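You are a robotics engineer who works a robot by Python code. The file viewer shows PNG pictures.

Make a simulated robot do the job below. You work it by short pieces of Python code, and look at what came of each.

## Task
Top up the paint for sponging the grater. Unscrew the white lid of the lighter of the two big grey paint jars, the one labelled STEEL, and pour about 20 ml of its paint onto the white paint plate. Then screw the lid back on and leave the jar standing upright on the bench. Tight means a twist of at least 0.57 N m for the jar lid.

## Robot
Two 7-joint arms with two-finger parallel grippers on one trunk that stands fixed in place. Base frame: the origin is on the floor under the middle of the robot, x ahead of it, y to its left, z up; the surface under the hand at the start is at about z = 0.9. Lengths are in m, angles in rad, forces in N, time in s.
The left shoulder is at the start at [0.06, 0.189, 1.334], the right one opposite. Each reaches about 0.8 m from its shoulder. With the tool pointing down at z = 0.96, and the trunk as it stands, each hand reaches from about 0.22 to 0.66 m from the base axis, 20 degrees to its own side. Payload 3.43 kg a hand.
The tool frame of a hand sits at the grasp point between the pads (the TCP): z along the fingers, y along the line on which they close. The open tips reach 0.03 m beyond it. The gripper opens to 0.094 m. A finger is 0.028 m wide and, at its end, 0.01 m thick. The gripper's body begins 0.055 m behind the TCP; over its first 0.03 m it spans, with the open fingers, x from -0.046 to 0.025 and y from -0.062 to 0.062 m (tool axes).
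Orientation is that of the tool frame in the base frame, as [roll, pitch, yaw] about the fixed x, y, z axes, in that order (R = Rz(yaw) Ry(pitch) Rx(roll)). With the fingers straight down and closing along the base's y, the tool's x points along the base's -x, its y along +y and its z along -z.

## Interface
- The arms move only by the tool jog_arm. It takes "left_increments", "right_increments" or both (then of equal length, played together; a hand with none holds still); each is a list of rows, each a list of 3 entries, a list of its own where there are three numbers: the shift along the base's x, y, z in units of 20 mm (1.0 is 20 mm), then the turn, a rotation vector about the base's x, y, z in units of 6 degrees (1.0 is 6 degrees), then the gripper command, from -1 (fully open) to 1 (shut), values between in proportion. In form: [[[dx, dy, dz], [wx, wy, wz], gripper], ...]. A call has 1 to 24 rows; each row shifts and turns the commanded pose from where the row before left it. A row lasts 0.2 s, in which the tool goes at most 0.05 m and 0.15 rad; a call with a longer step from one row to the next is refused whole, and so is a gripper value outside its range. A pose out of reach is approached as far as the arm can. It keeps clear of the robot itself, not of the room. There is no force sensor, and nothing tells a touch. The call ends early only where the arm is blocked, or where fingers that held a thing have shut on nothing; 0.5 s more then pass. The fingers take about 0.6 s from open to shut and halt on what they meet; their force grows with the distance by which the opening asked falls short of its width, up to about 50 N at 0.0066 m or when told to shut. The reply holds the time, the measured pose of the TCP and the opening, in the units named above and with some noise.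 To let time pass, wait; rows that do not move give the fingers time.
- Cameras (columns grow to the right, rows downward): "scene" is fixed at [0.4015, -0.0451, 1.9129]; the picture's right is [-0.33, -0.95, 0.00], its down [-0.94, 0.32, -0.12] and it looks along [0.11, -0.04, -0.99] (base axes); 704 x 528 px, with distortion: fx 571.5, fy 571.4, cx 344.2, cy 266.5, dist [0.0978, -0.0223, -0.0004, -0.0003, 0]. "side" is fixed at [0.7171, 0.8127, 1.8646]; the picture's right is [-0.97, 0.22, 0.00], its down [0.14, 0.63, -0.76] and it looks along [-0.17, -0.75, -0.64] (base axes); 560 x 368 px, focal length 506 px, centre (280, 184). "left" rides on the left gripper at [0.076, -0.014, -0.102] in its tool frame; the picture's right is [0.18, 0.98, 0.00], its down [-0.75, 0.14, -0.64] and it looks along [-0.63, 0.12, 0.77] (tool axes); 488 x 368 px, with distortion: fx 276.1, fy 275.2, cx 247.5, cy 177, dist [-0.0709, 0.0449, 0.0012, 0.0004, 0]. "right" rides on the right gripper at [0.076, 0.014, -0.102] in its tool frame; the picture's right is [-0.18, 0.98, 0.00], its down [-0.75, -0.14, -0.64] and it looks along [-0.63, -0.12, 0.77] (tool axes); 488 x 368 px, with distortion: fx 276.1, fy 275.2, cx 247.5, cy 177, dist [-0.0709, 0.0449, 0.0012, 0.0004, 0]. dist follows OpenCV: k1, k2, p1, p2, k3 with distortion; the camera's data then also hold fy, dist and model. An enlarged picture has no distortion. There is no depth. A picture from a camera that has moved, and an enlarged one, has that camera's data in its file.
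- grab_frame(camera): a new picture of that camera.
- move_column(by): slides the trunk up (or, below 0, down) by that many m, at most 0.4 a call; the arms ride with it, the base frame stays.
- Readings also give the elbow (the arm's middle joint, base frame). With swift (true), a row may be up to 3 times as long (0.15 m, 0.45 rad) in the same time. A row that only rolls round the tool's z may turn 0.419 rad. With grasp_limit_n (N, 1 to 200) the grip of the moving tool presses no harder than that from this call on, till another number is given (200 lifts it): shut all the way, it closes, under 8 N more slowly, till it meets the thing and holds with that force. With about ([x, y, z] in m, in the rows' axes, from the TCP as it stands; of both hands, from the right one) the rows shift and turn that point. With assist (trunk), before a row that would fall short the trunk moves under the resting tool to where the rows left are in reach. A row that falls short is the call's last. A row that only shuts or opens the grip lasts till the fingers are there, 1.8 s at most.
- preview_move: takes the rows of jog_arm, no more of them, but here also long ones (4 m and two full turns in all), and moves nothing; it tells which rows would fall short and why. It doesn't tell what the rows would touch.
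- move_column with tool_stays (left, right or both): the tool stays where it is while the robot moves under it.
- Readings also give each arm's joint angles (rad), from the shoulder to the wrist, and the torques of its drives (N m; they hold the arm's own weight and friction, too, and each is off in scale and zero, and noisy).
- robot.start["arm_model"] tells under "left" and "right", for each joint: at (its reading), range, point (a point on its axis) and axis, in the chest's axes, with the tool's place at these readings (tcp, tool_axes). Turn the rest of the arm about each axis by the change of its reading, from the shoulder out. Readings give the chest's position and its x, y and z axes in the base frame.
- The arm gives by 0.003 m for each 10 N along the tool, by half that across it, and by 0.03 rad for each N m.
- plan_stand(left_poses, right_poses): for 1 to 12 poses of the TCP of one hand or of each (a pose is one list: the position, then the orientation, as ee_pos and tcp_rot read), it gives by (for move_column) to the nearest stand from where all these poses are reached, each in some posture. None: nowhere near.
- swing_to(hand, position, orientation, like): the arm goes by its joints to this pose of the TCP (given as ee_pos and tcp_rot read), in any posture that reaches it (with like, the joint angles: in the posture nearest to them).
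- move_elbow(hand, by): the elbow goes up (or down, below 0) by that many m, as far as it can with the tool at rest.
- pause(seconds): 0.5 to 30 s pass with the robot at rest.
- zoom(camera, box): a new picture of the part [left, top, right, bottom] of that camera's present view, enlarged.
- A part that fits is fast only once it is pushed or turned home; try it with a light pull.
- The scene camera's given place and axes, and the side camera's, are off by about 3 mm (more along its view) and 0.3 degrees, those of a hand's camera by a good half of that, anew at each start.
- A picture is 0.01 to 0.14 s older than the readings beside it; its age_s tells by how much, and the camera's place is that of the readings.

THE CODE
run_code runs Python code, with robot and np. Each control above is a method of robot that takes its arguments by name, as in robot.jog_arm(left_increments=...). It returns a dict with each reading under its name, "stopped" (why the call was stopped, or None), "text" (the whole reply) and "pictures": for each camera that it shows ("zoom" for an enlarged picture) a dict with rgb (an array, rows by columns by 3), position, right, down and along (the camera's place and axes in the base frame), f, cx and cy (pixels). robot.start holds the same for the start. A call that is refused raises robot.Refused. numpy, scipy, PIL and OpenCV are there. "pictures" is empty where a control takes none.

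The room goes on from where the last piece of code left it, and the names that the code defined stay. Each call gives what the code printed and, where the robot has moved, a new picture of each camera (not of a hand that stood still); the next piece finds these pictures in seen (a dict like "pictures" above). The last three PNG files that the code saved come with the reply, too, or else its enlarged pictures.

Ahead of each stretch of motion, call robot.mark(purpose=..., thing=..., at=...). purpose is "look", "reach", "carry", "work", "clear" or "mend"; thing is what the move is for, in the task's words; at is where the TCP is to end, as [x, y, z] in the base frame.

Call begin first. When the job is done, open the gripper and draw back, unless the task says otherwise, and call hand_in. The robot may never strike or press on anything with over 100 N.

Request:
begin()

```text
The code runs in /workdir/runs/start0.
t: 0.0
left_ee_pos: [0.3915, 0.1323, 1.1778]
left_tcp_rot: [3.141, -0.002, 3.141]
left_gripper_width: 0.0941
left_joint angles: [-0.166, 0.351, 0.206, 2.054, 0.0, 0.529, 0.166]
left_joint torques: [1.27, -5.66, -8.89, -4.59, 0.07, -0.02, -0.13]
left_elbow: [0.2278, 0.1628, 1.6001]
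right_ee_pos: [0.3715, -0.1807, 1.1737]
right_tcp_rot: [-3.141, -0.002, 3.141]
right_gripper_width: 0.0942
right_joint angles: [-0.026, 0.269, 0.283, 2.11, 0.0, 0.48, 0.026]
right_joint torques: [0.15, -10.27, -6.06, -1.51, 0.04, -0.03, 0.01]
right_elbow: [0.216, -0.1848, 1.6029]
trunk travel left (down, up): [-0.906, 0.084]
chest position: [0.0021, -0.0009, 1.3343]
chest axes: [[1.0, -0.0002, -0.0014], [0.0002, 1.0, 0.0001], [0.0014, -0.0001, 1.0]]
at 0 s; pictures: scene, right, left, side
```

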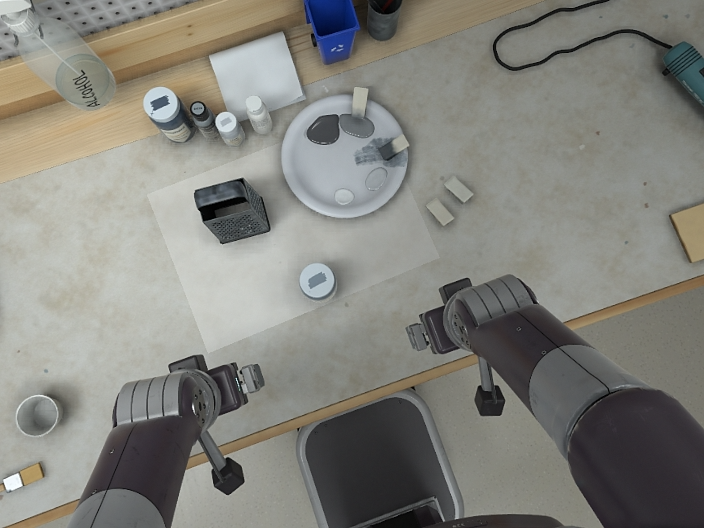

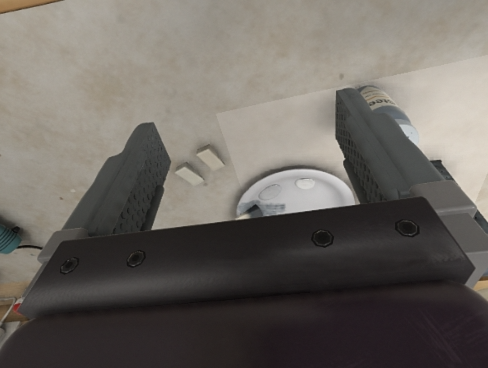

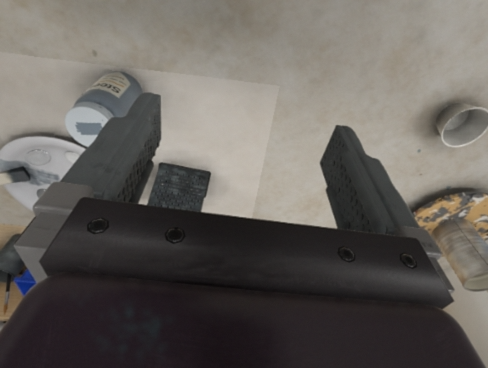

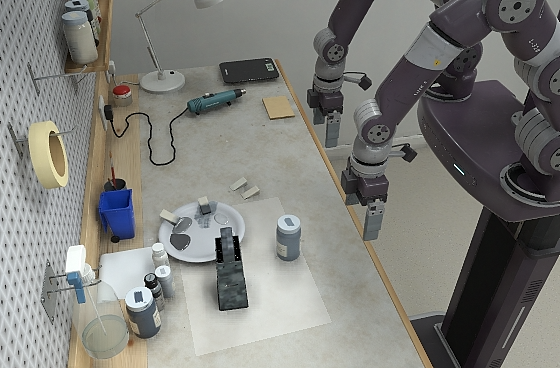

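```python
from PIL import Image
import cv2
print(robot.start.keys())
print(robot.start['arm_model'])
for k,v in robot.start['pictures'].items():
    print(k,{a:b for a,b in v.items() if a!='rgb'})
z1=robot.zoom(camera='scene',box=[260,230,380,320])
z2=robot.zoom(camera='side',box=[245,205,335,270])
z3=robot.zoom(camera='left',box=[50,55,170,155])
for z in (z1,z2,z3):
    print(z['text']); print({a:b for a,b in z['pictures']['zoom'].items() if a!='rgb'}, z['pictures']['zoom']['rgb'].shape)
```

```text
dict_keys(['stopped', 'text', 't', 'left_ee_pos', 'left_tcp_rot', 'left_gripper_width', 'left_joint angles', 'left_joint torques', 'left_elbow', 'right_ee_pos', 'right_tcp_rot', 'right_gripper_width', 'right_joint angles', 'right_joint torques', 'right_elbow', 'trunk travel left (down, up)', 'chest position', 'chest axes', 'pictures', 'arm_model'])
{'left': {'at': [-0.16563, 0.35116, 0.2063, 2.05408, -0.00017, 0.52971, 0.16563], 'range': [[-2.25147, 2.25147], [-0.31416, 2.70526], [-0.45379, 1.65806], [0.03491, 2.56563], [-2.86234, 2.86234], [-2.00713, 0.95993], [-3.00197, 3.00197]], 'point': [[0.0583, 0.189, -0.0995], [0.0581, 0.189, 0.0005], [0.1118, 0.18, 0.1496], [0.2235, 0.1613, 0.2661], [0.2962, 0.1492, 0.2091], [0.3882, 0.1338, 0.0506], [0.3883, 0.1338, -0.0194]], 'axis': [[-0.0014, 0.0001, 1.0], [0.1649, 0.9863, 0.0001], [0.1649, 0.9863, 0.0001], [0.1649, 0.9863, 0.0001], [-0.5, 0.0835, 0.862], [0.165, 0.9863, 0.0001], [-0.0019, 0.0002, 1.0]], 'slides': [False, False, False, False, False, False, False], 'tcp': [0.3886, 0.1338, -0.1544], 'tool_axes': [[-1.0, 0.0002, -0.0019], [0.0002, 1.0, -0.0002], [0.0019, -0.0002, -1.0]]}, 'right': {'at': [-0.02635, 0.26896, 0.28205, 2.11063, -0.00052, 0.47944, 0.02705], 'range': [[-2.25147, 2.25147], [-0.31416, 2.70526], [-0.45379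, 1.65806], [0.03491, 2.56563], [-2.86234, 2.86234], [-2.00713, 0.95993], [-3.00197, 3.00197]], 'point': [[0.0583, -0.1887, -0.0995], [0.0581, -0.1886, 0.0005], [0.1001, -0.1875, 0.1536], [0.2126, -0.1845, 0.2709], [0.2834, -0.1827, 0.2102], [0.3685, -0.1805, 0.0472], [0.3686, -0.1805, -0.0228]], 'axis': [[0.0014, -0.0001, -1.0], [-0.0263, 0.9997, -0.0002], [-0.0263, 0.9997, -0.0002], [-0.0263, 0.9997, -0.0002], [0.4627, 0.012, -0.8865], [-0.0267, 0.9996, -0.0004], [0.0017, -0.0003, -1.0]], 'slides': [False, False, False, False, False, False, False], 'tcp': [0.3688, -0.1805, -0.1578], 'tool_axes': [[-1.0, 0.0003, -0.0017], [0.0003, 1.0, -0.0003], [0.0017, -0.0003, -1.0]]}}
scene {'position': array([ 0.4015, -0.0451,  1.9129]), 'right': array([-0.3258, -0.9454,  0.    ]), 'down': array([-0.9385,  0.3234, -0.121 ]), 'along': array([ 0.1144, -0.0394, -0.9927]), 'f': 571.5, 'cx': 344.2, 'cy': 266.5, 'fy': 571.4, 'dist': array([ 0.0978, -0.0223, -0.0004, -0.0003,  0.    ]), 'model': 'radial', 'age_s': 0.039}
right {'position': array([ 0.296 , -0.1671,  1.2771]), 'right': array([1.848e-01, 9.828e-01, 6.000e-04]), 'down': array([ 0.7536, -0.142 ,  0.6418]), 'along': array([ 0.6309, -0.1183, -0.7669]), 'f': 276.1, 'cx': 247.5, 'cy': 177.0, 'fy': 275.2, 'dist': array([-0.0709,  0.0449,  0.0012,  0.0004,  0.    ]), 'model': 'radial', 'age_s': 0.035}
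left {'position': array([0.3161, 0.1194, 1.2796]), 'right': array([-0.1835,  0.983 ,  0.0015]), 'down': array([0.7541, 0.1398, 0.6416]), 'along': array([ 0.6306,  0.1188, -0.767 ]), 'f': 276.1, 'cx': 247.5, 'cy': 177.0, 'fy': 275.2, 'dist': array([-0.0709,  0.0449,  0.0012,  0.0004,  0.    ]), 'model': 'radial', 'age_s': 0.04}
side {'position': array([0.7171, 0.8127, 1.8646]), 'right': array([-0.9748,  0.2232,  0.    ]), 'down': array([ 0.1439,  0.6283, -0.7646]), 'along': array([-0.1707, -0.7453, -0.6445]), 'f': 505.5, 'cx': 280.0, 'cy': 184.0, 'age_s': 0.034}
5.84 times; it has an f, cx and cy of its own
{'position': array([ 0.4015, -0.0451,  1.9129]), 'right': array([-0.3258, -0.9454,  0.    ]), 'down': array([-0.9385,  0.3234, -0.121 ]), 'along': array([ 0.1144, -0.0394, -0.9927]), 'f': 3336.2, 'cx': 492.7, 'cy': 212.7, 'age_s': 0.039} (525, 704, 3)
5.66 times; it has an f, cx and cy of its own
{'position': array([0.7171, 0.8127, 1.8646]), 'right': array([-0.9748,  0.2232,  0.    ]), 'down': array([ 0.1439,  0.6283, -0.7646]), 'along': array([-0.1707, -0.7453, -0.6445]), 'f': 2862.1, 'cx': 223.4, 'cy': -118.9, 'age_s': 0.034} (368, 560, 3)
3.58 times; it has an f, cx and cy of its own
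{'position': array([0.3161, 0.1194, 1.2796]), 'right': array([-0.1835,  0.983 ,  0.0015]), 'down': array([0.7541, 0.1398, 0.6416]), 'along': array([ 0.6306,  0.1188, -0.767 ]), 'f': 987.7, 'cx': 747.6, 'cy': 452.0, 'age_s': 0.04} (372, 488, 3)
at 0 s; pictures: 002_zoom.png, 003_zoom.png, 004_zoom.png
```

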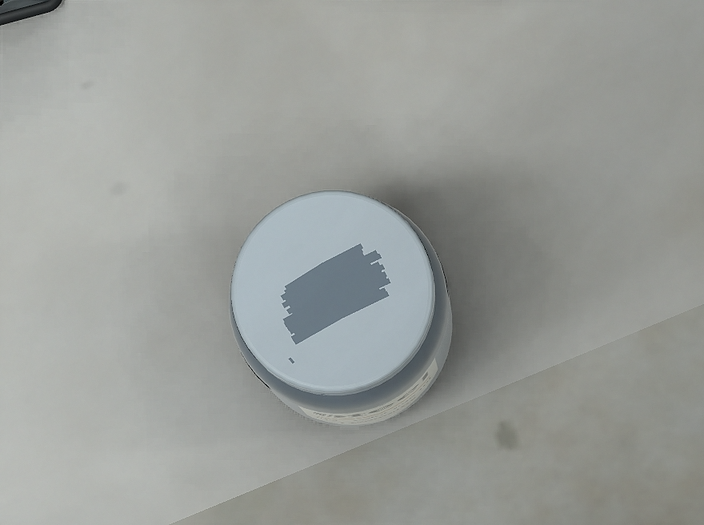

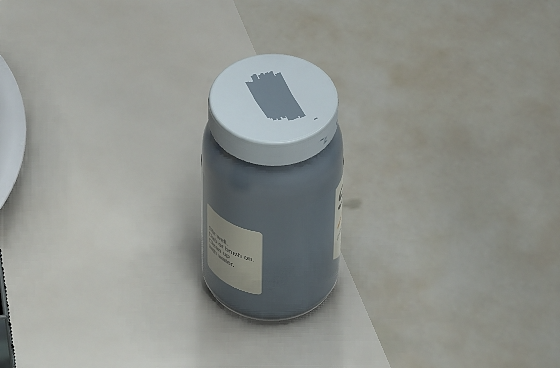

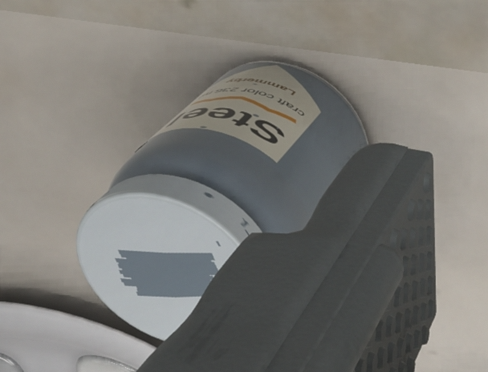

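```python
Z={}
Z['sj']=z1['pictures']['zoom'];Z['dj']=z2['pictures']['zoom'];Z['lj']=z3['pictures']['zoom']
def zoom(cam,box):
    z=robot.zoom(camera=cam,box=box)['pictures']['zoom']
    print(cam,box,z['f'],z['cx'],z['cy'],z['rgb'].shape)
    return z
Z['sp']=zoom('scene',[255,80,445,225])
Z['dp']=zoom('side',[140,170,290,275])
Z['rj']=zoom('right',[320,70,440,160])
```

```text
scene [255, 80, 445, 225] 2093.5 330.8 676.1 (525, 704, 3)
side [140, 170, 290, 275] 1771.8 507.8 49.1 (368, 560, 3)
right [320, 70, 440, 160] 1077.1 -284.4 435.4 (372, 488, 3)
at 0 s; pictures: 005_zoom.png, 006_zoom.png, 007_zoom.png
```

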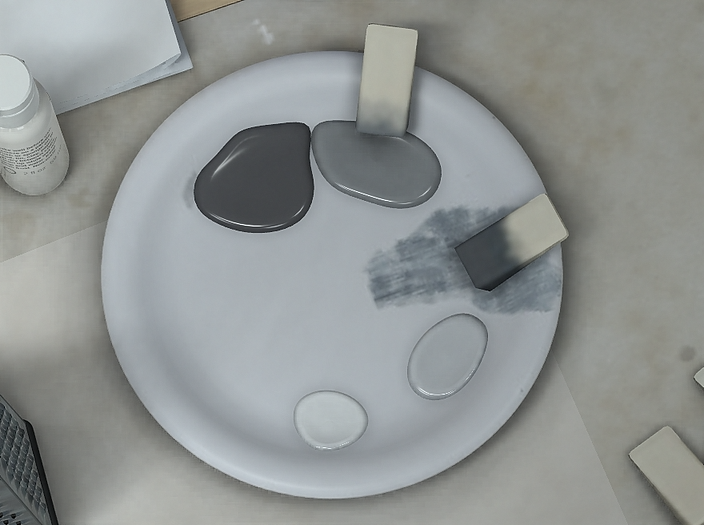

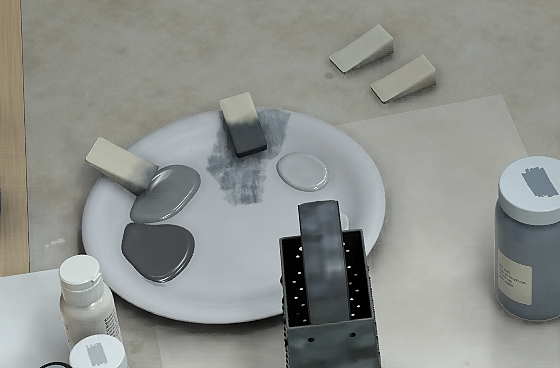

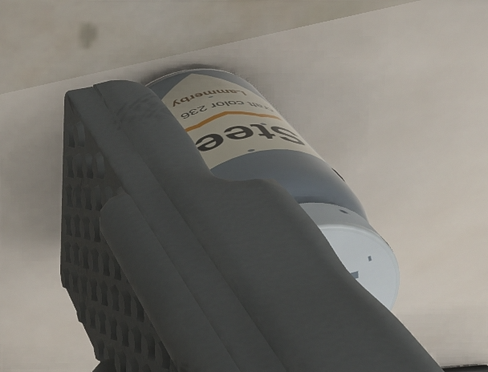

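```python
from scipy.spatial.transform import Rotation as Rot
from scipy.optimize import least_squares
def ray(p,u,v):
    x=(u-p['cx'])/p['f'];y=(v-p['cy'])/p.get('fy',p['f'])
    if 'dist' in p and p['dist'] is not None:
        K=np.array([[p['f'],0,p['cx']],[0,p.get('fy',p['f']),p['cy']],[0,0,1.]])
        x,y=cv2.undistortPoints(np.array([[[u,v]]],float),K,np.array(p['dist']))[0,0]
    d=np.array(p['along'])+x*np.array(p['right'])+y*np.array(p['down'])
    return np.array(p['position']),d/np.linalg.norm(d)
def proj(p,P):
    P=np.atleast_2d(P)-np.array(p['position'])
    x=P@p['right']/(P@p['along']);y=P@p['down']/(P@p['along'])
    if 'dist' in p and p['dist'] is not None:
        k1,k2,p1,p2,k3=p['dist'];r=x*x+y*y;s=1+k1*r+k2*r*r+k3*r**3
        x,y=x*s+2*p1*x*y+p2*(r+2*x*x),y*s+p1*(r+2*y*y)+2*p2*x*y
    return np.c_[p['cx']+p['f']*x,p['cy']+p.get('fy',p['f'])*y]
def tri(*obs):
    A=np.zeros((3,3));b=np.zeros(3);rs=[ray(*o) for o in obs]
    for o,d in rs:
        M=np.eye(3)-np.outer(d,d);A+=M;b+=M@o
    P=np.linalg.solve(A,b)
    return P.round(4),[round(float(np.linalg.norm(np.cross(P-o,d))),4) for o,d in rs]
def onz(p,u,v,z):
    o,d=ray(p,u,v);return (o+d*(z-o[2])/d[2]).round(4)
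print('lid top',tri((Z['sj'],333,291),(Z['dj'],274,97)))
print('dot',tri((Z['sj'],291,360),(Z['dj'],316,119)),tri((Z['sj'],291,360),(Z['dj'],316,119),(Z['lj'],219,243),(Z['rj'],370,258)),tri((Z['lj'],219,243),(Z['rj'],370,258)))
print('table spot',tri((Z['sj'],506,435),(Z['dj'],353,204)),tri((Z['sj'],506,435),(Z['dj'],353,204),(Z['rj'],87,37)))
print('blob',tri((Z['sp'],447,356),(Z['dp'],302,171)))
print('dark blob',tri((Z['sp'],310,126),(Z['dp'],128,225)))
print('sponge',tri((Z['sp'],545,194),(Z['dp'],220,100)),tri((Z['sp'],417,30),(Z['dp'],100,138)))
Z['sg']=zoom('scene',[170,160,290,255])
Z['dg']=zoom('side',[170,215,300,320])
Z['so']=zoom('scene',[130,70,290,160])
```

```text
lid top (array([ 0.5004, -0.0332,  1.0083]), [0.0008, 0.0008])
dot (array([ 0.4863, -0.0163,  1.0084]), [0.0008, 0.0008]) (array([ 0.4864, -0.014 ,  1.0093]), [0.0024, 0.0017, 0.0025, 0.0011]) (array([ 0.4873, -0.012 ,  1.0078]), [0.0001, 0.0001])
table spot (array([ 0.4534, -0.0673,  0.8964]), [0.0006, 0.0006]) (array([ 0.4533, -0.0657,  0.8984]), [0.0015, 0.0012, 0.0016])
blob (array([ 0.6509, -0.1919,  0.9023]), [0.0006, 0.0006])
dark blob (array([ 0.7868, -0.1668,  0.8985]), [0.0008, 0.0008])
sponge (array([ 0.7052, -0.2602,  0.9278]), [0.0003, 0.0003]) (array([ 0.8001, -0.2269,  0.937 ]), [0.0004, 0.0004])
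scene [170, 160, 290, 255] 3166.9 979.7 587.7 (525, 704, 3)
side [170, 215, 300, 320] 1771.8 437.7 -108.6 (368, 560, 3)
scene [130, 70, 290, 160] 2559.4 943.6 931.7 (525, 704, 3)
at 0 s; pictures: 008_zoom.png, 009_zoom.png, 010_zoom.png
```

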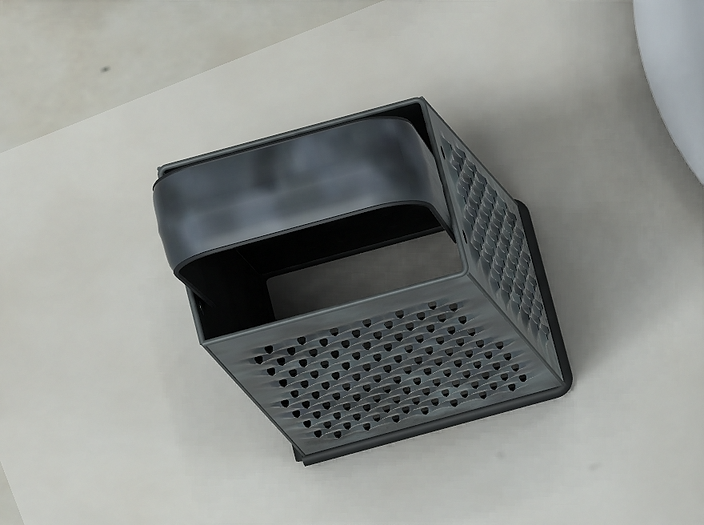

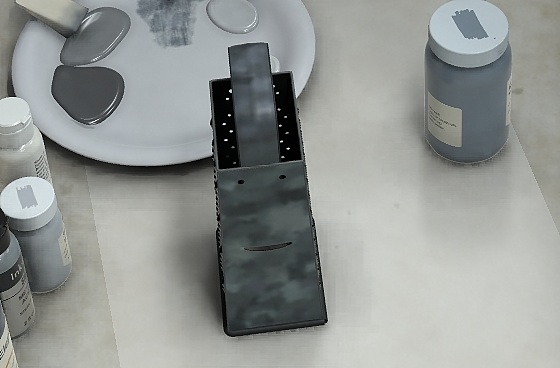

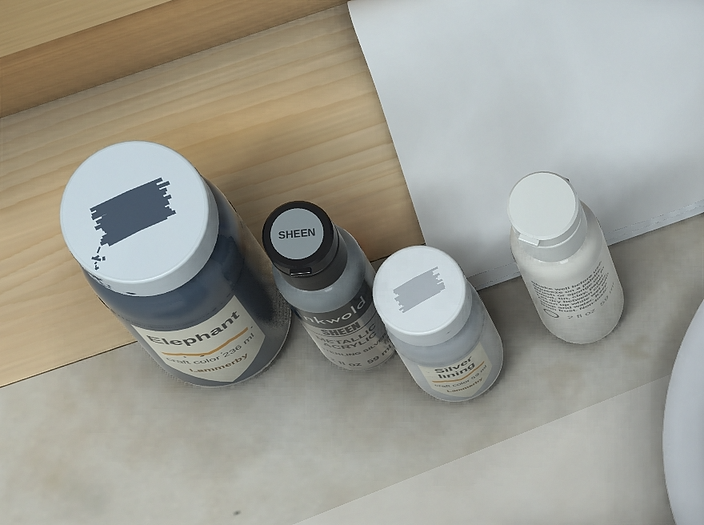

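```python
print('grater',tri((Z['sg'],203,345),(Z['dg'],304,163)),tri((Z['sg'],467,274),(Z['dg'],292,71)),tri((Z['sg'],423,97),(Z['dg'],210,81)),tri((Z['sg'],305,465),(Z['dg'],327,322)))
print('handle',tri((Z['sg'],400,200),(Z['dg'],268,42)))
for uv in [(101,270),(563,275),(333,50),(333,498)]: print(onz(Z['sp'],*uv,0.915))
for uv in [(82,230),(385,200),(230,109),(230,323)]: print(onz(Z['dp'],*uv,0.915))
def up(p,name,s=2,draw=[]):
    im=cv2.resize(p['rgb'],None,fx=s,fy=s,interpolation=cv2.INTER_CUBIC)
    for P,c in draw:
        q=(proj(p,P)+.5)*s-.5
        for a in q: 
            if abs(a).max()<1e4: cv2.circle(im,(int(round(a[0])),int(round(a[1]))),1,c,-1)
    Image.fromarray(im).save(name)
def circ(c,r,R=np.eye(3),n=60):
    t=np.linspace(0,2*np.pi,n,endpoint=False)
    return np.array(c)+(np.c_[r*np.cos(t),r*np.sin(t),0*t])@R.T
c=np.array([0.5004,-0.0332])
dr=[(circ([*c,1.008],.0275),(255,0,0)),(circ([*c,.995],.0275),(255,255,0)),(circ([*c,.98],.0315),(0,255,0)),(circ([*c,.902],.0315),(0,0,255))]
up(Z['dj'],'a.png',2.5,dr);up(Z['sj'],'b.png',1.5,dr);up(Z['lj'],'c.png',2,dr)
```

```text
grater (array([0.6359, 0.1016, 1.0506]), [0.001, 0.001]) (array([0.6307, 0.0262, 1.0527]), [0.0011, 0.0011]) (array([0.6827, 0.0224, 1.0519]), [0.0009, 0.0009]) (array([0.6288, 0.1079, 0.8989]), [0.0014, 0.0014])
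handle (array([0.6454, 0.0339, 1.0896]), [0.0006, 0.0006])
[ 0.7435 -0.0434  0.915 ]
[ 0.6671 -0.2574  0.915 ]
[ 0.8133 -0.1881  0.915 ]
[ 0.5985 -0.1141  0.915 ]
[ 0.8199 -0.153   0.915 ]
[ 0.5955 -0.1337  0.915 ]
[ 0.6987 -0.2626  0.915 ]
[ 0.7226 -0.0379  0.915 ]
at 0 s; pictures: a.png, b.png, c.png
```

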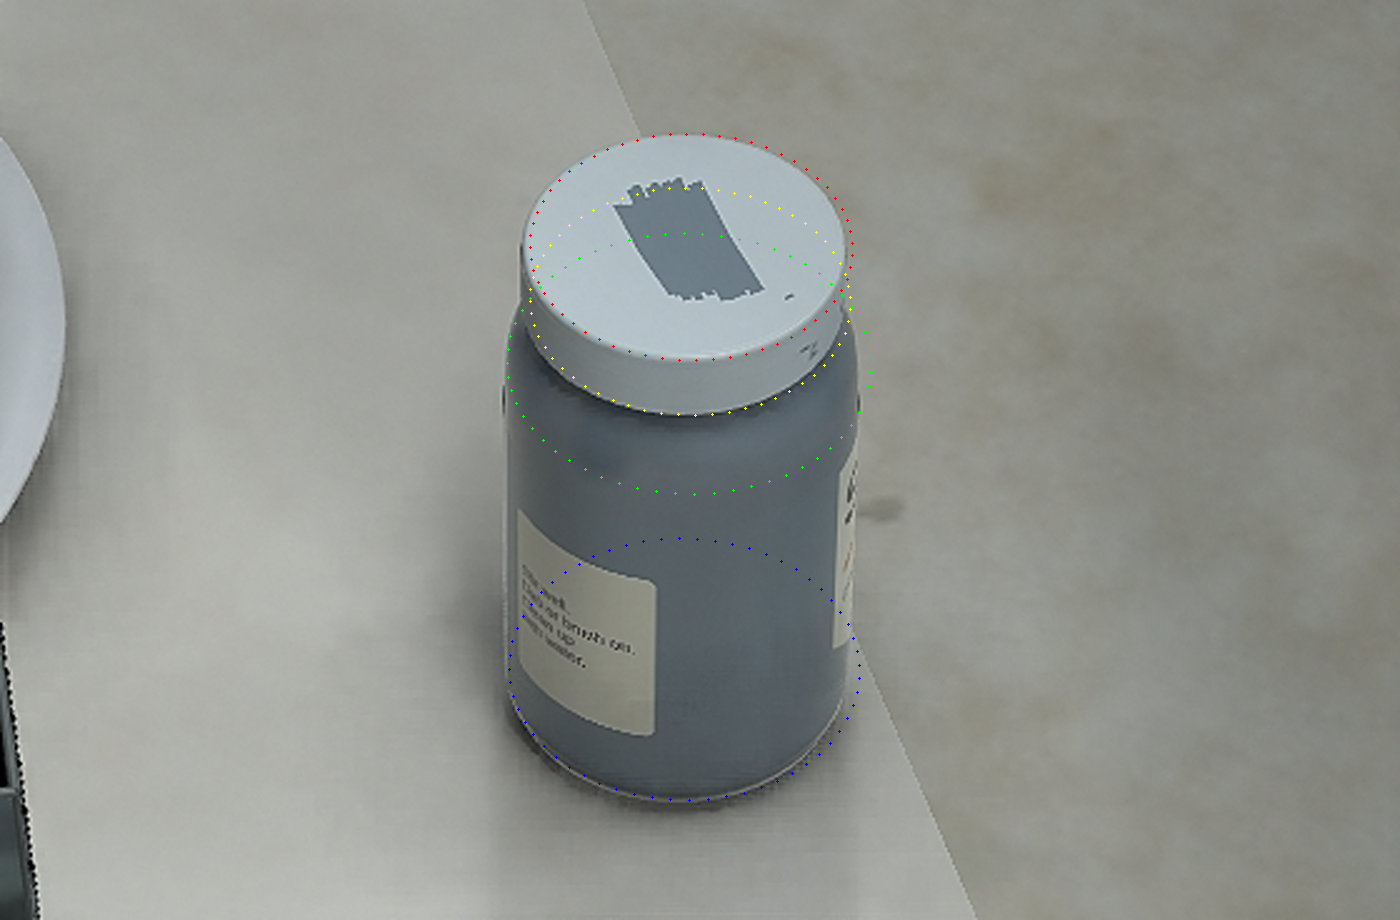

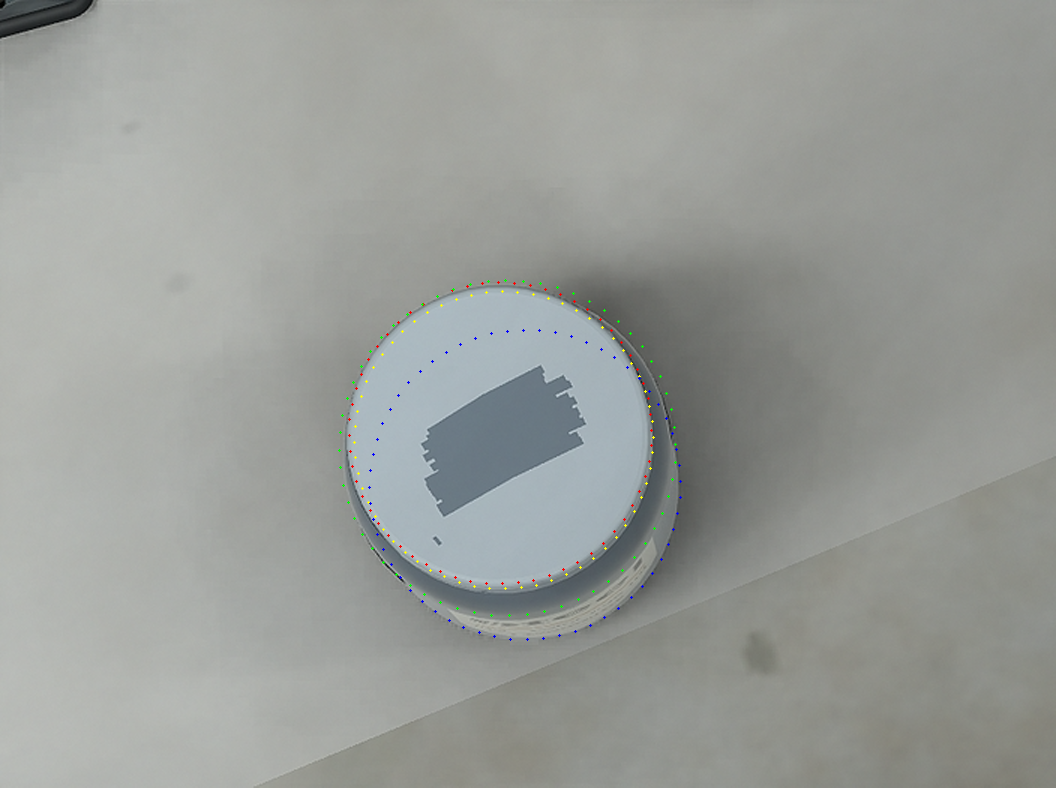

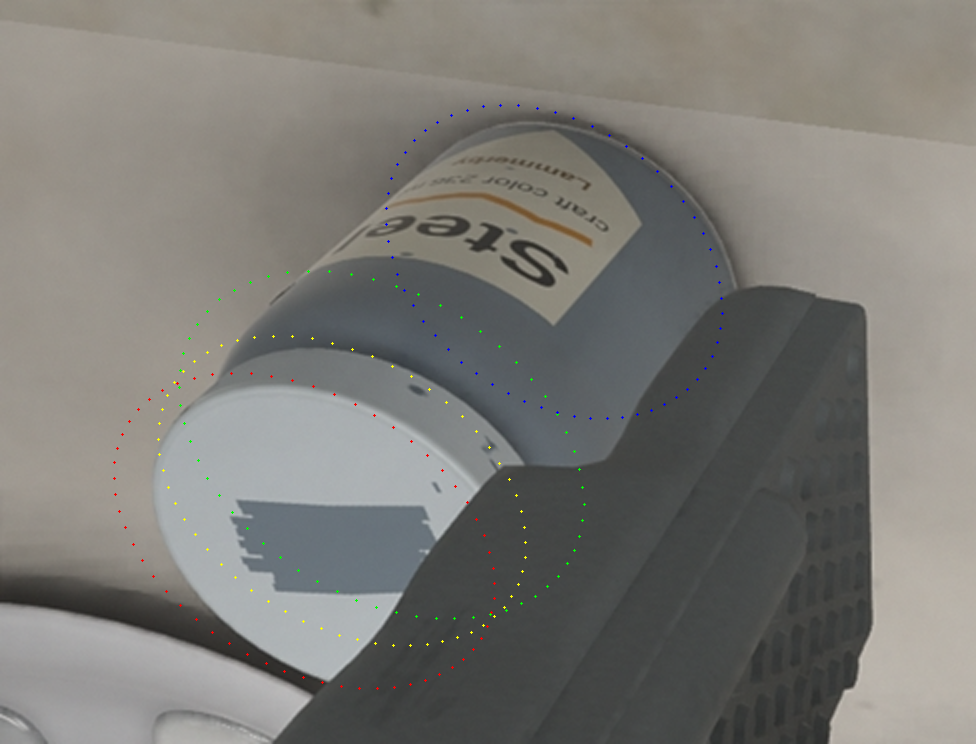

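```python
AM=robot.start['arm_model']
S=robot.start
def fk(hand,q,chest=None,full=False):
    m=AM[hand];R=np.eye(3);t=np.zeros(3);pts=[]
    if chest is None: chest=np.array(S['chest position'])
    CA=np.array(S['chest axes']).T
    for i in range(7):
        a=np.array(m['axis'][i]);a=a/np.linalg.norm(a);p=np.array(m['point'][i])
        pts.append(chest+CA@(R@p+t))
        Ri=Rot.from_rotvec(a*(q[i]-m['at'][i])).as_matrix()
        t=R@(p-Ri@p)+t;R=R@Ri
    P=chest+CA@(R@np.array(m['tcp'])+t);RR=CA@R@np.array(m['tool_axes']).T
    return (P,RR,np.array(pts)) if full else (P,RR)
def ik(hand,P,R,q0,chest=None):
    rg=np.array(AM[hand]['range']);q0=np.clip(q0,rg[:,0]+1e-3,rg[:,1]-1e-3)
    def f(q):
        p,r=fk(hand,q,chest)
        return np.r_[(p-P)*10,Rot.from_matrix(r@R.T).as_rotvec()*2,0.02*(q-q0)]
    s=least_squares(f,q0,bounds=(rg[:,0],rg[:,1]))
    return s.x,np.linalg.norm(s.fun[:3])/10,np.linalg.norm(s.fun[3:6])/2
def sideR(head,pitch):
    h,p=np.radians([head,pitch])
    z=np.array([np.cos(h)*np.cos(p),np.sin(h)*np.cos(p),-np.sin(p)])
    x=np.array([np.cos(h)*np.sin(p),np.sin(h)*np.sin(p),np.cos(p)])
    return np.c_[x,np.cross(z,x),z]
np.set_printoptions(precision=4,suppress=True,linewidth=160)
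J=np.array([0.501,-0.030])
for head in (20,40,55,70,90):
    for seed in ([0,.8,.3,1.8,0,-1.2,2.7],[0,.8,.3,1.8,0,-1.2,-2.7]):
        q,e,er=ik('right',np.r_[J,0.953],sideR(head,6),np.array(seed))
        print(head,q.round(2),round(e,4),round(er,3))
print(robot.preview_move.__doc__)
a=zoom('side',[300,50,440,250]); b=zoom('scene',[390,260,550,430])
```

```text
20 [-0.29  1.84 -0.19  1.78 -0.11 -1.76  3.  ] 0.0054 0.123
20 [-0.4   1.84 -0.19  1.78  0.1  -1.76 -3.  ] 0.0054 0.124
40 [-0.1   1.83 -0.18  1.71 -0.6  -1.64  3.  ] 0.0015 0.018
40 [-0.1   1.23  1.45  0.22 -0.63 -1.27 -3.  ] 0.0001 0.001
55 [ 0.01  1.83 -0.21  1.63 -0.94 -1.52  3.  ] 0.0058 0.053
55 [ 0.02  1.34  0.99  0.64 -1.   -1.38 -3.  ] 0.0001 0.001
70 [ 0.07  1.82 -0.21  1.55 -1.2  -1.45  3.  ] 0.0162 0.142
70 [ 0.09  1.67  0.21  1.11 -1.33 -1.43 -3.  ] 0.0 0.0
90 [ 0.1   1.8  -0.21  1.46 -1.49 -1.4   3.  ] 0.0333 0.286
90 [ 0.1   1.89  0.    0.77 -1.71 -1.52 -2.67] 0.0001 0.001
None
side [300, 50, 440, 250] 930.2 114.4 246.6 (368, 560, 3)
scene [390, 260, 550, 430] 1777.4 -35.1 20.1 (525, 704, 3)
at 0 s; pictures: 011_zoom.png, 012_zoom.png
```

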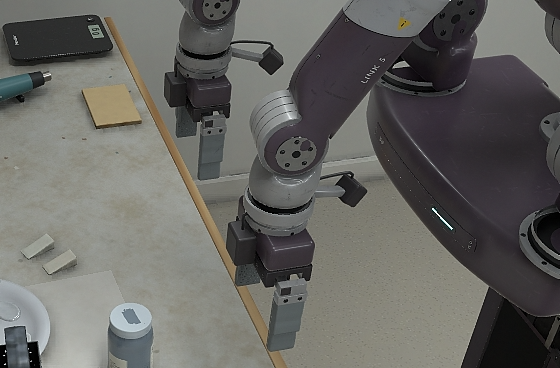

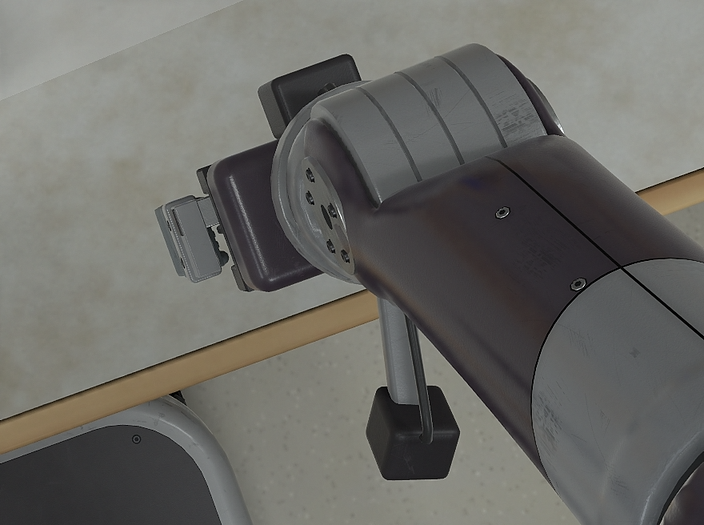

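```python
a=zoom('side',[320,135,440,245]); 
Pl=np.array(S['left_ee_pos']);Rl=Rot.from_euler('xyz',S['left_tcp_rot']).as_matrix()
Pr=np.array(S['right_ee_pos']);Rr=Rot.from_euler('xyz',S['right_tcp_rot']).as_matrix()
def boxpts(x,y,z,n=14):
    o=[]
    for i in range(3):
        L=[x,y,z]
        ax=[np.linspace(*L[k],n) if k==i else np.array(L[k]) for k in range(3)]
        o.append(np.array(np.meshgrid(*ax)).reshape(3,-1).T)
    return np.vstack(o)
G=[(boxpts([-.025,.025],[-.045,.045],[-.12,-.055]),(255,0,0)),(boxpts([-.052,-.025],[-.021,.021],[-.122,-.08]),(0,255,0)),(boxpts([-.014,.014],[.047,.057],[-.03,.03]),(255,255,0)),(boxpts([-.014,.014],[-.057,-.047],[-.03,.03]),(255,255,0)),(boxpts([.066,.104],[-.03,.0],[-.133,-.093]),(0,255,255))]
up(a,'a.png',2.5,[(Pl+g@Rl.T,c) for g,c in G]);up(b,'b.png',1.6,[(Pr+(g*[1,-1,1])@Rr.T,c) for g,c in G])
print([onz(S['pictures']['scene'],*uv,0.9) for uv in [(20,522),(400,385),(700,280)]])
```

```text
side [320, 135, 440, 245] 1691.2 -54.5 163.9 (368, 560, 3)
[array([0.2937, 0.5503, 0.9   ]), array([ 0.291 , -0.1093,  0.9   ]), array([ 0.296 , -0.6579,  0.9   ])]
at 0 s; pictures: a.png, b.png
```

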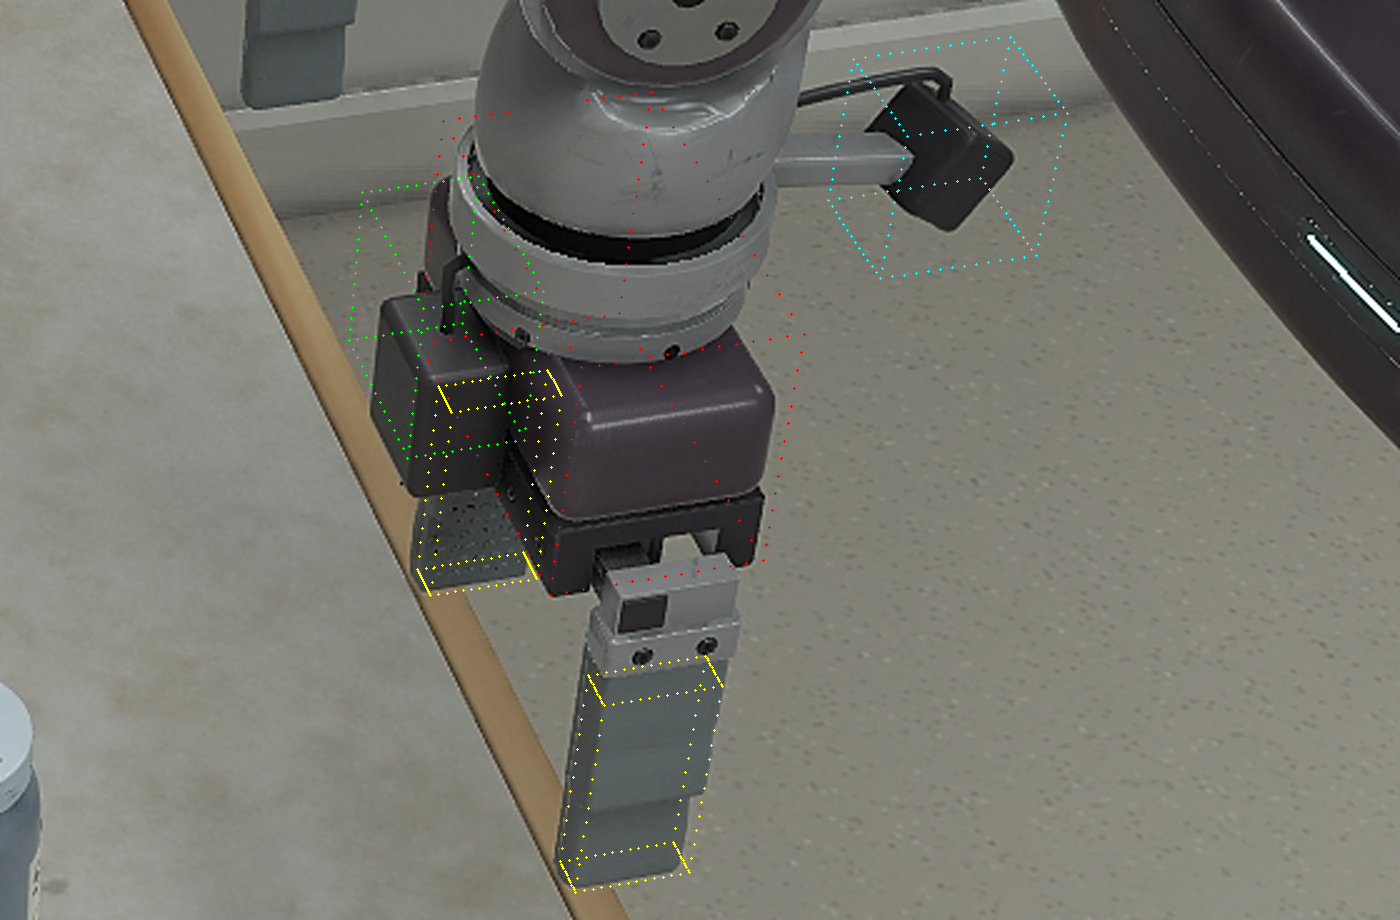

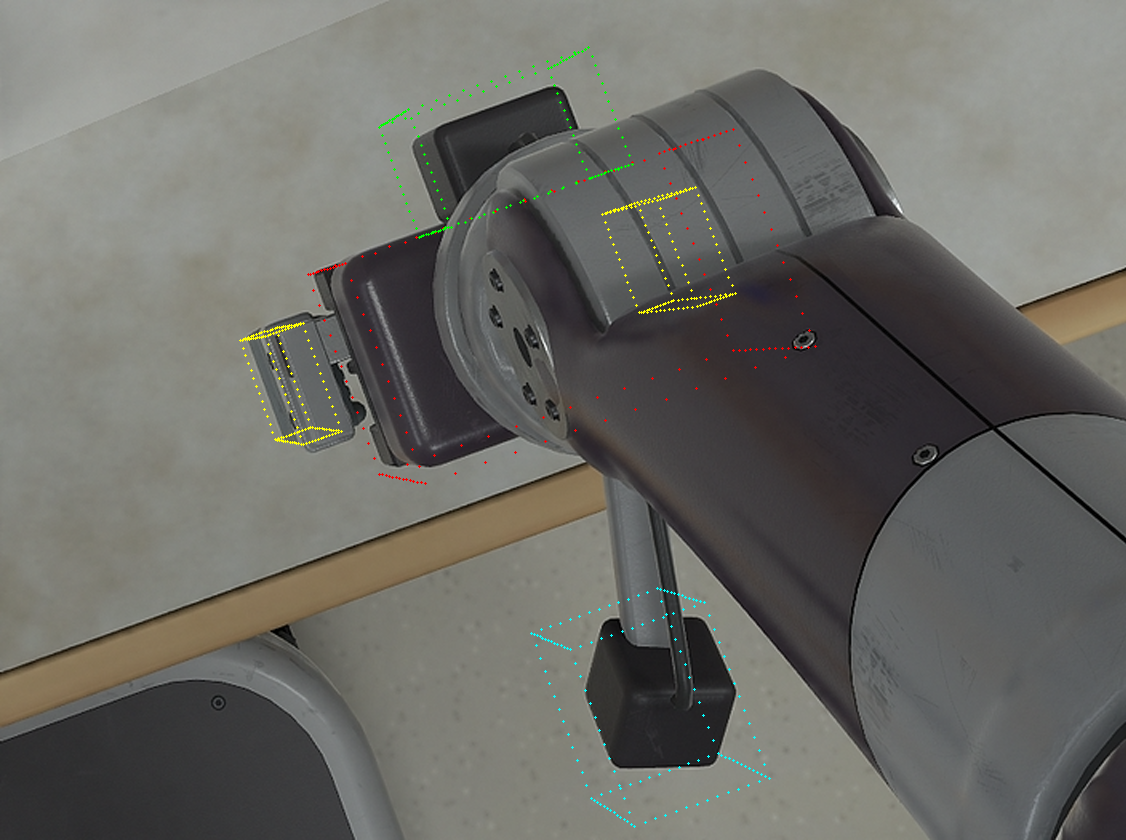

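```python
HEAD=82;PIT=8
Rg=sideR(HEAD,PIT);hd=np.array([np.cos(np.radians(HEAD)),np.sin(np.radians(HEAD)),0])
Pg=np.r_[J,0.953]
Ppre=Pg-0.10*hd+[0,0,0.035]
q0=np.array(S['right_joint angles'])
for seed in ([0,1.2,.4,1.3,-1.4,-1.4,-2.8],[0,1.5,.3,1.1,-1.4,-1.4,-2.8],[0,1.0,.9,1.0,-1.4,-1.4,-2.8],[0,1.7,0,1.1,-1.4,-1.4,-2.8]):
    qp,e,er=ik('right',Ppre,Rg,np.array(seed));qg,e2,er2=ik('right',Pg,Rg,qp)
    qq,e3,er3=ik('right',np.array([0.63,-0.11,0.98]),Rot.from_rotvec(hd*1.2).as_matrix()@Rg,qg)
    print(qp.round(2),round(e,4),round(er,3),qg.round(2),round(e2,4),round(er2,3),qq.round(2),round(e3,4))
qp,e,er=ik('right',Ppre,Rg,np.array([0,1.5,.3,1.1,-1.4,-1.4,-2.8]))
for s in np.linspace(0,1,11):
    P,R,pts=fk('right',q0+(qp-q0)*s,full=True);print(round(s,1),P.round(3),R[:,2].round(2),(P+R@[.095,.014,-.11]).round(3),pts[3].round(3),pts[5].round(3))
eul=lambda R:Rot.from_matrix(R).as_euler('xyz').tolist()
print(robot.plan_stand(right_poses=[list(Ppre)+eul(Rg),list(Pg)+eul(Rg),[0.63,-0.11,0.98]+eul(Rg),[0.63,-0.11,0.98]+eul(Rot.from_rotvec(hd*1.2).as_matrix()@Rg)],left_poses=[[.501,-.03,1.026,np.pi,0,np.pi]]*4)['text'])
print([onz(S['pictures']['scene'],*uv,0.91) for uv in [(440,211),(459,189)]])
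```

```text
[ 0.34  1.56  0.28  0.98 -1.8  -1.5  -2.82] 0.0 0.0 [ 0.1   1.69  0.25  0.87 -1.58 -1.43 -2.8 ] 0.0 0.0 [ 0.22  2.1  -0.21  0.34 -1.72 -1.5  -1.05] 0.04
[ 0.34  1.57  0.25  1.   -1.8  -1.5  -2.83] 0.0 0.0 [ 0.1   1.7   0.22  0.89 -1.58 -1.43 -2.81] 0.0 0.0 [ 0.22  2.1  -0.21  0.34 -1.72 -1.5  -1.05] 0.04
[ 0.34  1.44  0.61  0.67 -1.81 -1.52 -2.73] 0.0 0.0 [ 0.1   1.6   0.55  0.58 -1.59 -1.43 -2.72] 0.0 0.0 [ 0.22  2.1  -0.21  0.34 -1.72 -1.5  -1.05] 0.04
[ 0.34  1.67  0.02  1.16 -1.8  -1.49 -2.85] 0.0 0.0 [ 0.1   1.79  0.01  1.04 -1.57 -1.43 -2.84] 0.0 0.0 [ 0.22  2.1  -0.21  0.34 -1.72 -1.5  -1.05] 0.04
0.0 [ 0.37  -0.182  1.176] [-0.  0. -1.] [ 0.276 -0.167  1.286] [ 0.215 -0.186  1.605] [ 0.371 -0.182  1.381]
0.1 [ 0.438 -0.204  1.155] [ 0.18 -0.05 -0.98] [ 0.327 -0.224  1.247] [ 0.249 -0.192  1.583] [ 0.401 -0.193  1.356]
0.2 [ 0.5   -0.216  1.137] [ 0.36 -0.05 -0.93] [ 0.392 -0.274  1.216] [ 0.279 -0.2    1.557] [ 0.427 -0.207  1.328]
0.3 [ 0.553 -0.219  1.119] [ 0.51  0.02 -0.86] [ 0.464 -0.308  1.193] [ 0.305 -0.21   1.527] [ 0.449 -0.222  1.296]
0.4 [ 0.593 -0.212  1.101] [ 0.62  0.13 -0.78] [ 0.533 -0.321  1.177] [ 0.326 -0.222  1.494] [ 0.467 -0.239  1.261]
0.5 [ 0.617 -0.198  1.082] [ 0.67  0.28 -0.69] [ 0.587 -0.314  1.166] [ 0.343 -0.234  1.458] [ 0.479 -0.256  1.223]
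0.6 [ 0.623 -0.18   1.062] [ 0.67  0.45 -0.59] [ 0.617 -0.291  1.157] [ 0.355 -0.247  1.421] [ 0.486 -0.273  1.183]
0.7 [ 0.611 -0.16   1.042] [ 0.6   0.63 -0.49] [ 0.62  -0.262  1.147] [ 0.361 -0.26   1.382] [ 0.487 -0.289  1.142]
0.8 [ 0.583 -0.144  1.022] [ 0.49  0.79 -0.38] [ 0.594 -0.236  1.134] [ 0.362 -0.272  1.342] [ 0.483 -0.305  1.1  ]
0.9 [ 0.54  -0.133  1.003] [ 0.33  0.91 -0.27] [ 0.548 -0.223  1.118] [ 0.357 -0.282  1.302] [ 0.474 -0.319  1.058]
1.0 [ 0.487 -0.129  0.988] [ 0.14  0.98 -0.14] [ 0.488 -0.226  1.097] [ 0.347 -0.291  1.262] [ 0.459 -0.33   1.017]
by: None
[array([ 0.5557, -0.2788,  0.91  ]), array([ 0.5822, -0.3244,  0.91  ])]
at 0 s; pictures: scene, side
```

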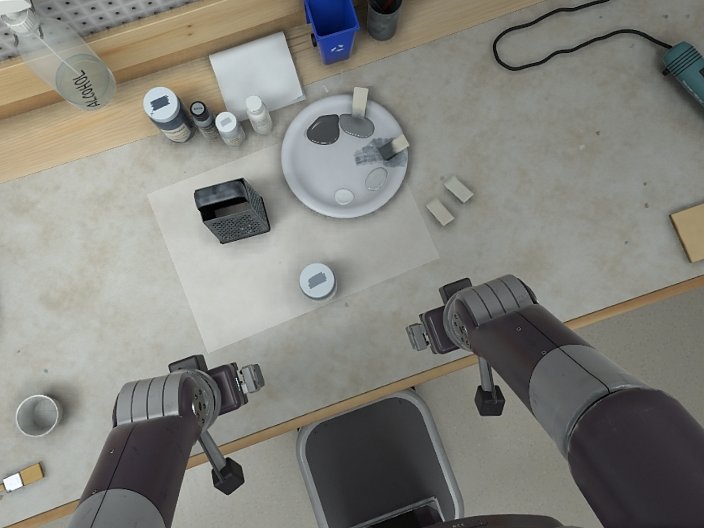

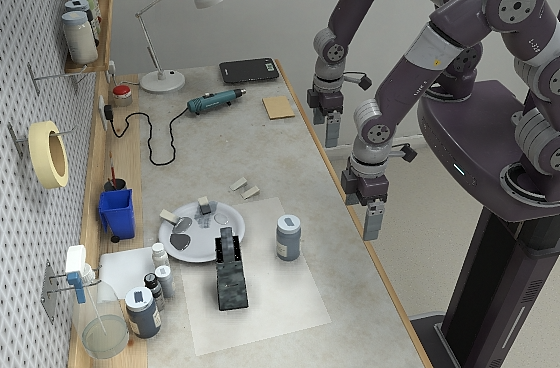

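```python
def hv(h): return np.array([np.cos(np.radians(h)),np.sin(np.radians(h)),0])
def pourpose(lip,head,tilt,hl=0.054,rl=0.025):
    d=hv(head);o=hv(head-90);T=Rot.from_rotvec(d*np.radians(tilt)).as_matrix()
    return np.array(lip)-T@(o*rl+[0,0,hl]),T@sideR(head,PIT)
qg,_,_=ik('right',Pg,Rg,qp)
for head in (35,45,55):
    q=qg
    for tilt,lz in ((15,1.03),(40,1.01),(65,0.98),(85,0.965)):
        P,R=pourpose([0.685,-0.125,lz],head,tilt)
        q,e,er=ik('right',P,R,q);print(head,tilt,P.round(3),q.round(2),round(e,4),round(er,3))
poses=[list(Ppre)+eul(Rg),list(Pg)+eul(Rg)]
for tilt,lz in ((15,1.03),(40,1.01),(65,0.98),(85,0.965)):
    P,R=pourpose([0.685,-0.125,lz],45,tilt);poses.append(list(P)+eul(R))
print(robot.plan_stand(right_poses=poses,left_poses=[[.501,-.03,1.026,np.pi,0,np.pi]]*6)['text'])
```

```text
35 15 [ 0.663 -0.094  0.984] [ 0.06  1.65  0.18  0.9  -0.79 -1.13 -2.59] 0.0 0.0
35 40 [ 0.654 -0.081  0.985] [ 0.05  1.68  0.15  0.91 -0.82 -1.18 -2.15] 0.0 0.0
35 65 [ 0.651 -0.076  0.98 ] [ 0.05  1.77  0.1   0.86 -0.86 -1.22 -1.69] 0.0 0.0
35 85 [ 0.653 -0.079  0.985] [ 0.07  1.81  0.06  0.83 -0.87 -1.26 -1.32] 0.0 0.0
45 15 [ 0.658 -0.098  0.984] [ 0.12  1.75  0.1   0.78 -1.07 -1.16 -2.43] 0.0 0.0
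45 40 [ 0.647 -0.087  0.985] [ 0.12  1.77  0.07  0.8  -1.1  -1.21 -2.  ] 0.0 0.0
45 65 [ 0.643 -0.083  0.98 ] [ 0.12  1.87 -0.    0.73 -1.12 -1.25 -1.52] 0.0 0.0
45 85 [ 0.645 -0.085  0.985] [ 0.13  1.94 -0.05  0.67 -1.13 -1.29 -1.14] 0.0 0.0
55 15 [ 0.654 -0.103  0.984] [ 0.17  1.94 -0.06  0.55 -1.35 -1.21 -2.18] 0.0001 0.0
55 40 [ 0.641 -0.094  0.985] [ 0.17  1.96 -0.08  0.58 -1.36 -1.27 -1.77] 0.0 0.0
55 65 [ 0.636 -0.091  0.98 ] [ 0.17  2.17 -0.21  0.36 -1.4  -1.3  -1.2 ] 0.0011 0.005
55 85 [ 0.639 -0.093  0.985] [ 0.17  2.18 -0.21  0.34 -1.37 -1.32 -0.85] 0.0046 0.023
by: -0.1
at 0 s; pictures: scene, side
```

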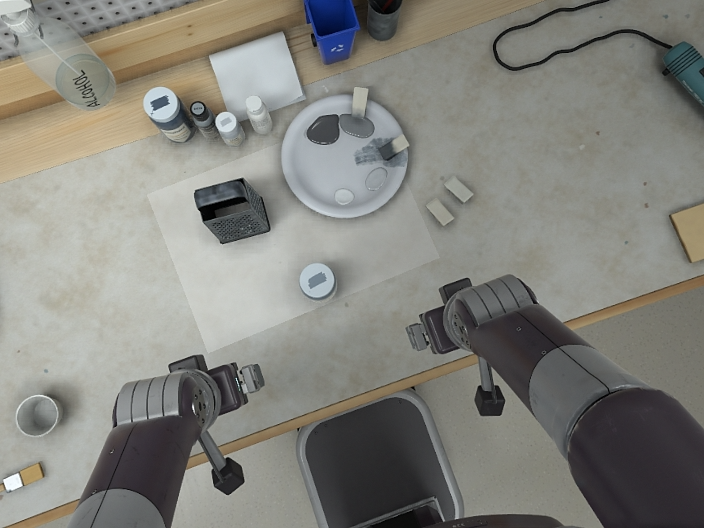

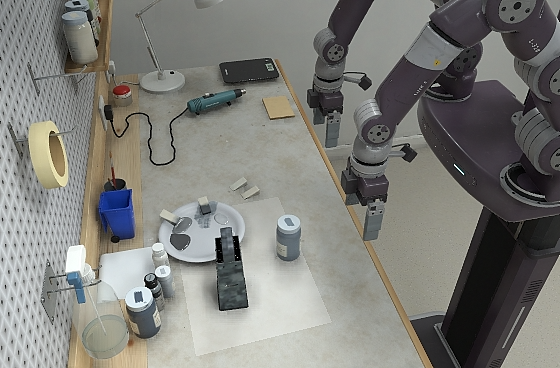

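```python
for i,p in enumerate(poses): print(i,robot.plan_stand(right_poses=[p])['text'])
print(robot.plan_stand(left_poses=[[.501,-.03,1.026,np.pi,0,np.pi]])['text'])
def topR(psi): return Rot.from_euler('xyz',[np.pi,0,np.pi+np.radians(psi)]).as_matrix()
for dz in (-0.06,-0.1):
  ch=np.array(S['chest position'])+[0,0,dz]
  for H in (82,90):
    for seed in ([0,1.2,.4,1.3,-1.4,-1.4,-2.8],[0,1.0,.9,0.8,-1.4,-1.4,-2.8]):
        q,e,er=ik('right',Pg,sideR(H,PIT),np.array(seed),ch);print(dz,H,q.round(2),round(e,4),round(er,3))
  for tilt,lz in ((0,1.04),(15,1.03),(65,0.98),(85,0.965)):
        P,R=pourpose([0.685,-0.125,lz],48,tilt)
        q,e,er=ik('right',P,R,q,ch);print(' ',tilt,P.round(3),q.round(2),round(e,4),round(er,3))
  for z in (1.026,1.08):
    q,e,er=ik('left',np.r_[J,z],topR(-170),np.array([-.4,.9,.3,1.5,0,.4,-2.5]),ch);print('left',q.round(2),round(e,4),round(er,3),fk('left',q,ch,True)[2][3])
```

```text
0 by: -0.1
1 by: -0.2
2 by: -0.2
3 by: -0.2
4 by: -0.3
5 by: -0.3
by: -0.1
-0.06 82 [ 0.1   1.43  0.34  1.09 -1.57 -1.43 -2.86] 0.0 0.0
-0.06 82 [ 0.1   1.27  0.79  0.67 -1.59 -1.43 -2.73] 0.0 0.0
-0.06 90 [ 0.1   1.51  0.26  0.98 -1.71 -1.48 -2.75] 0.0 0.0
-0.06 90 [ 0.1   1.38  0.66  0.59 -1.72 -1.5  -2.64] 0.0 0.0
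  0 [ 0.666 -0.108  0.986] [ 0.15  1.37  0.6   0.54 -1.16 -1.12 -2.57] 0.0 0.0
  15 [ 0.657 -0.099  0.984] [ 0.14  1.36  0.58  0.6  -1.17 -1.15 -2.33] 0.0 0.0
  65 [ 0.641 -0.085  0.98 ] [ 0.14  1.48  0.44  0.67 -1.19 -1.28 -1.49] 0.0 0.0
  85 [ 0.643 -0.088  0.985] [ 0.14  1.53  0.37  0.67 -1.19 -1.32 -1.13] 0.0 0.0
left [-0.46  0.94  0.16  1.31 -0.    0.73 -2.51] 0.0 0.0 [0.3162 0.0615 1.4093]
left [-0.46  0.84  0.13  1.34 -0.    0.83 -2.51] 0.0 0.0 [0.3012 0.0689 1.4419]
-0.1 82 [ 0.1   1.28  0.38  1.21 -1.57 -1.43 -2.86] 0.0 0.0
-0.1 82 [ 0.1   1.09  0.86  0.78 -1.59 -1.43 -2.73] 0.0 0.0
-0.1 90 [ 0.1   1.36  0.3   1.1  -1.71 -1.48 -2.76] 0.0 0.0
-0.1 90 [ 0.1   1.19  0.76  0.69 -1.72 -1.5  -2.64] 0.0 0.0
  0 [ 0.666 -0.108  0.986] [ 0.15  1.19  0.69  0.63 -1.16 -1.12 -2.56] 0.0 0.0
  15 [ 0.657 -0.099  0.984] [ 0.14  1.19  0.67  0.68 -1.17 -1.15 -2.33] 0.0 0.0
  65 [ 0.641 -0.085  0.98 ] [ 0.14  1.29  0.54  0.76 -1.19 -1.28 -1.49] 0.0 0.0
  85 [ 0.643 -0.088  0.985] [ 0.14  1.34  0.47  0.77 -1.19 -1.33 -1.14] 0.0 0.0
left [-0.46  0.87  0.14  1.34 -0.    0.8  -2.51] 0.0 0.0 [0.3052 0.0669 1.394 ]
left [-0.46  0.78  0.1   1.35 -0.    0.92 -2.51] 0.0 0.0 [0.2898 0.0745 1.4221]
at 0 s; pictures: scene, side
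```

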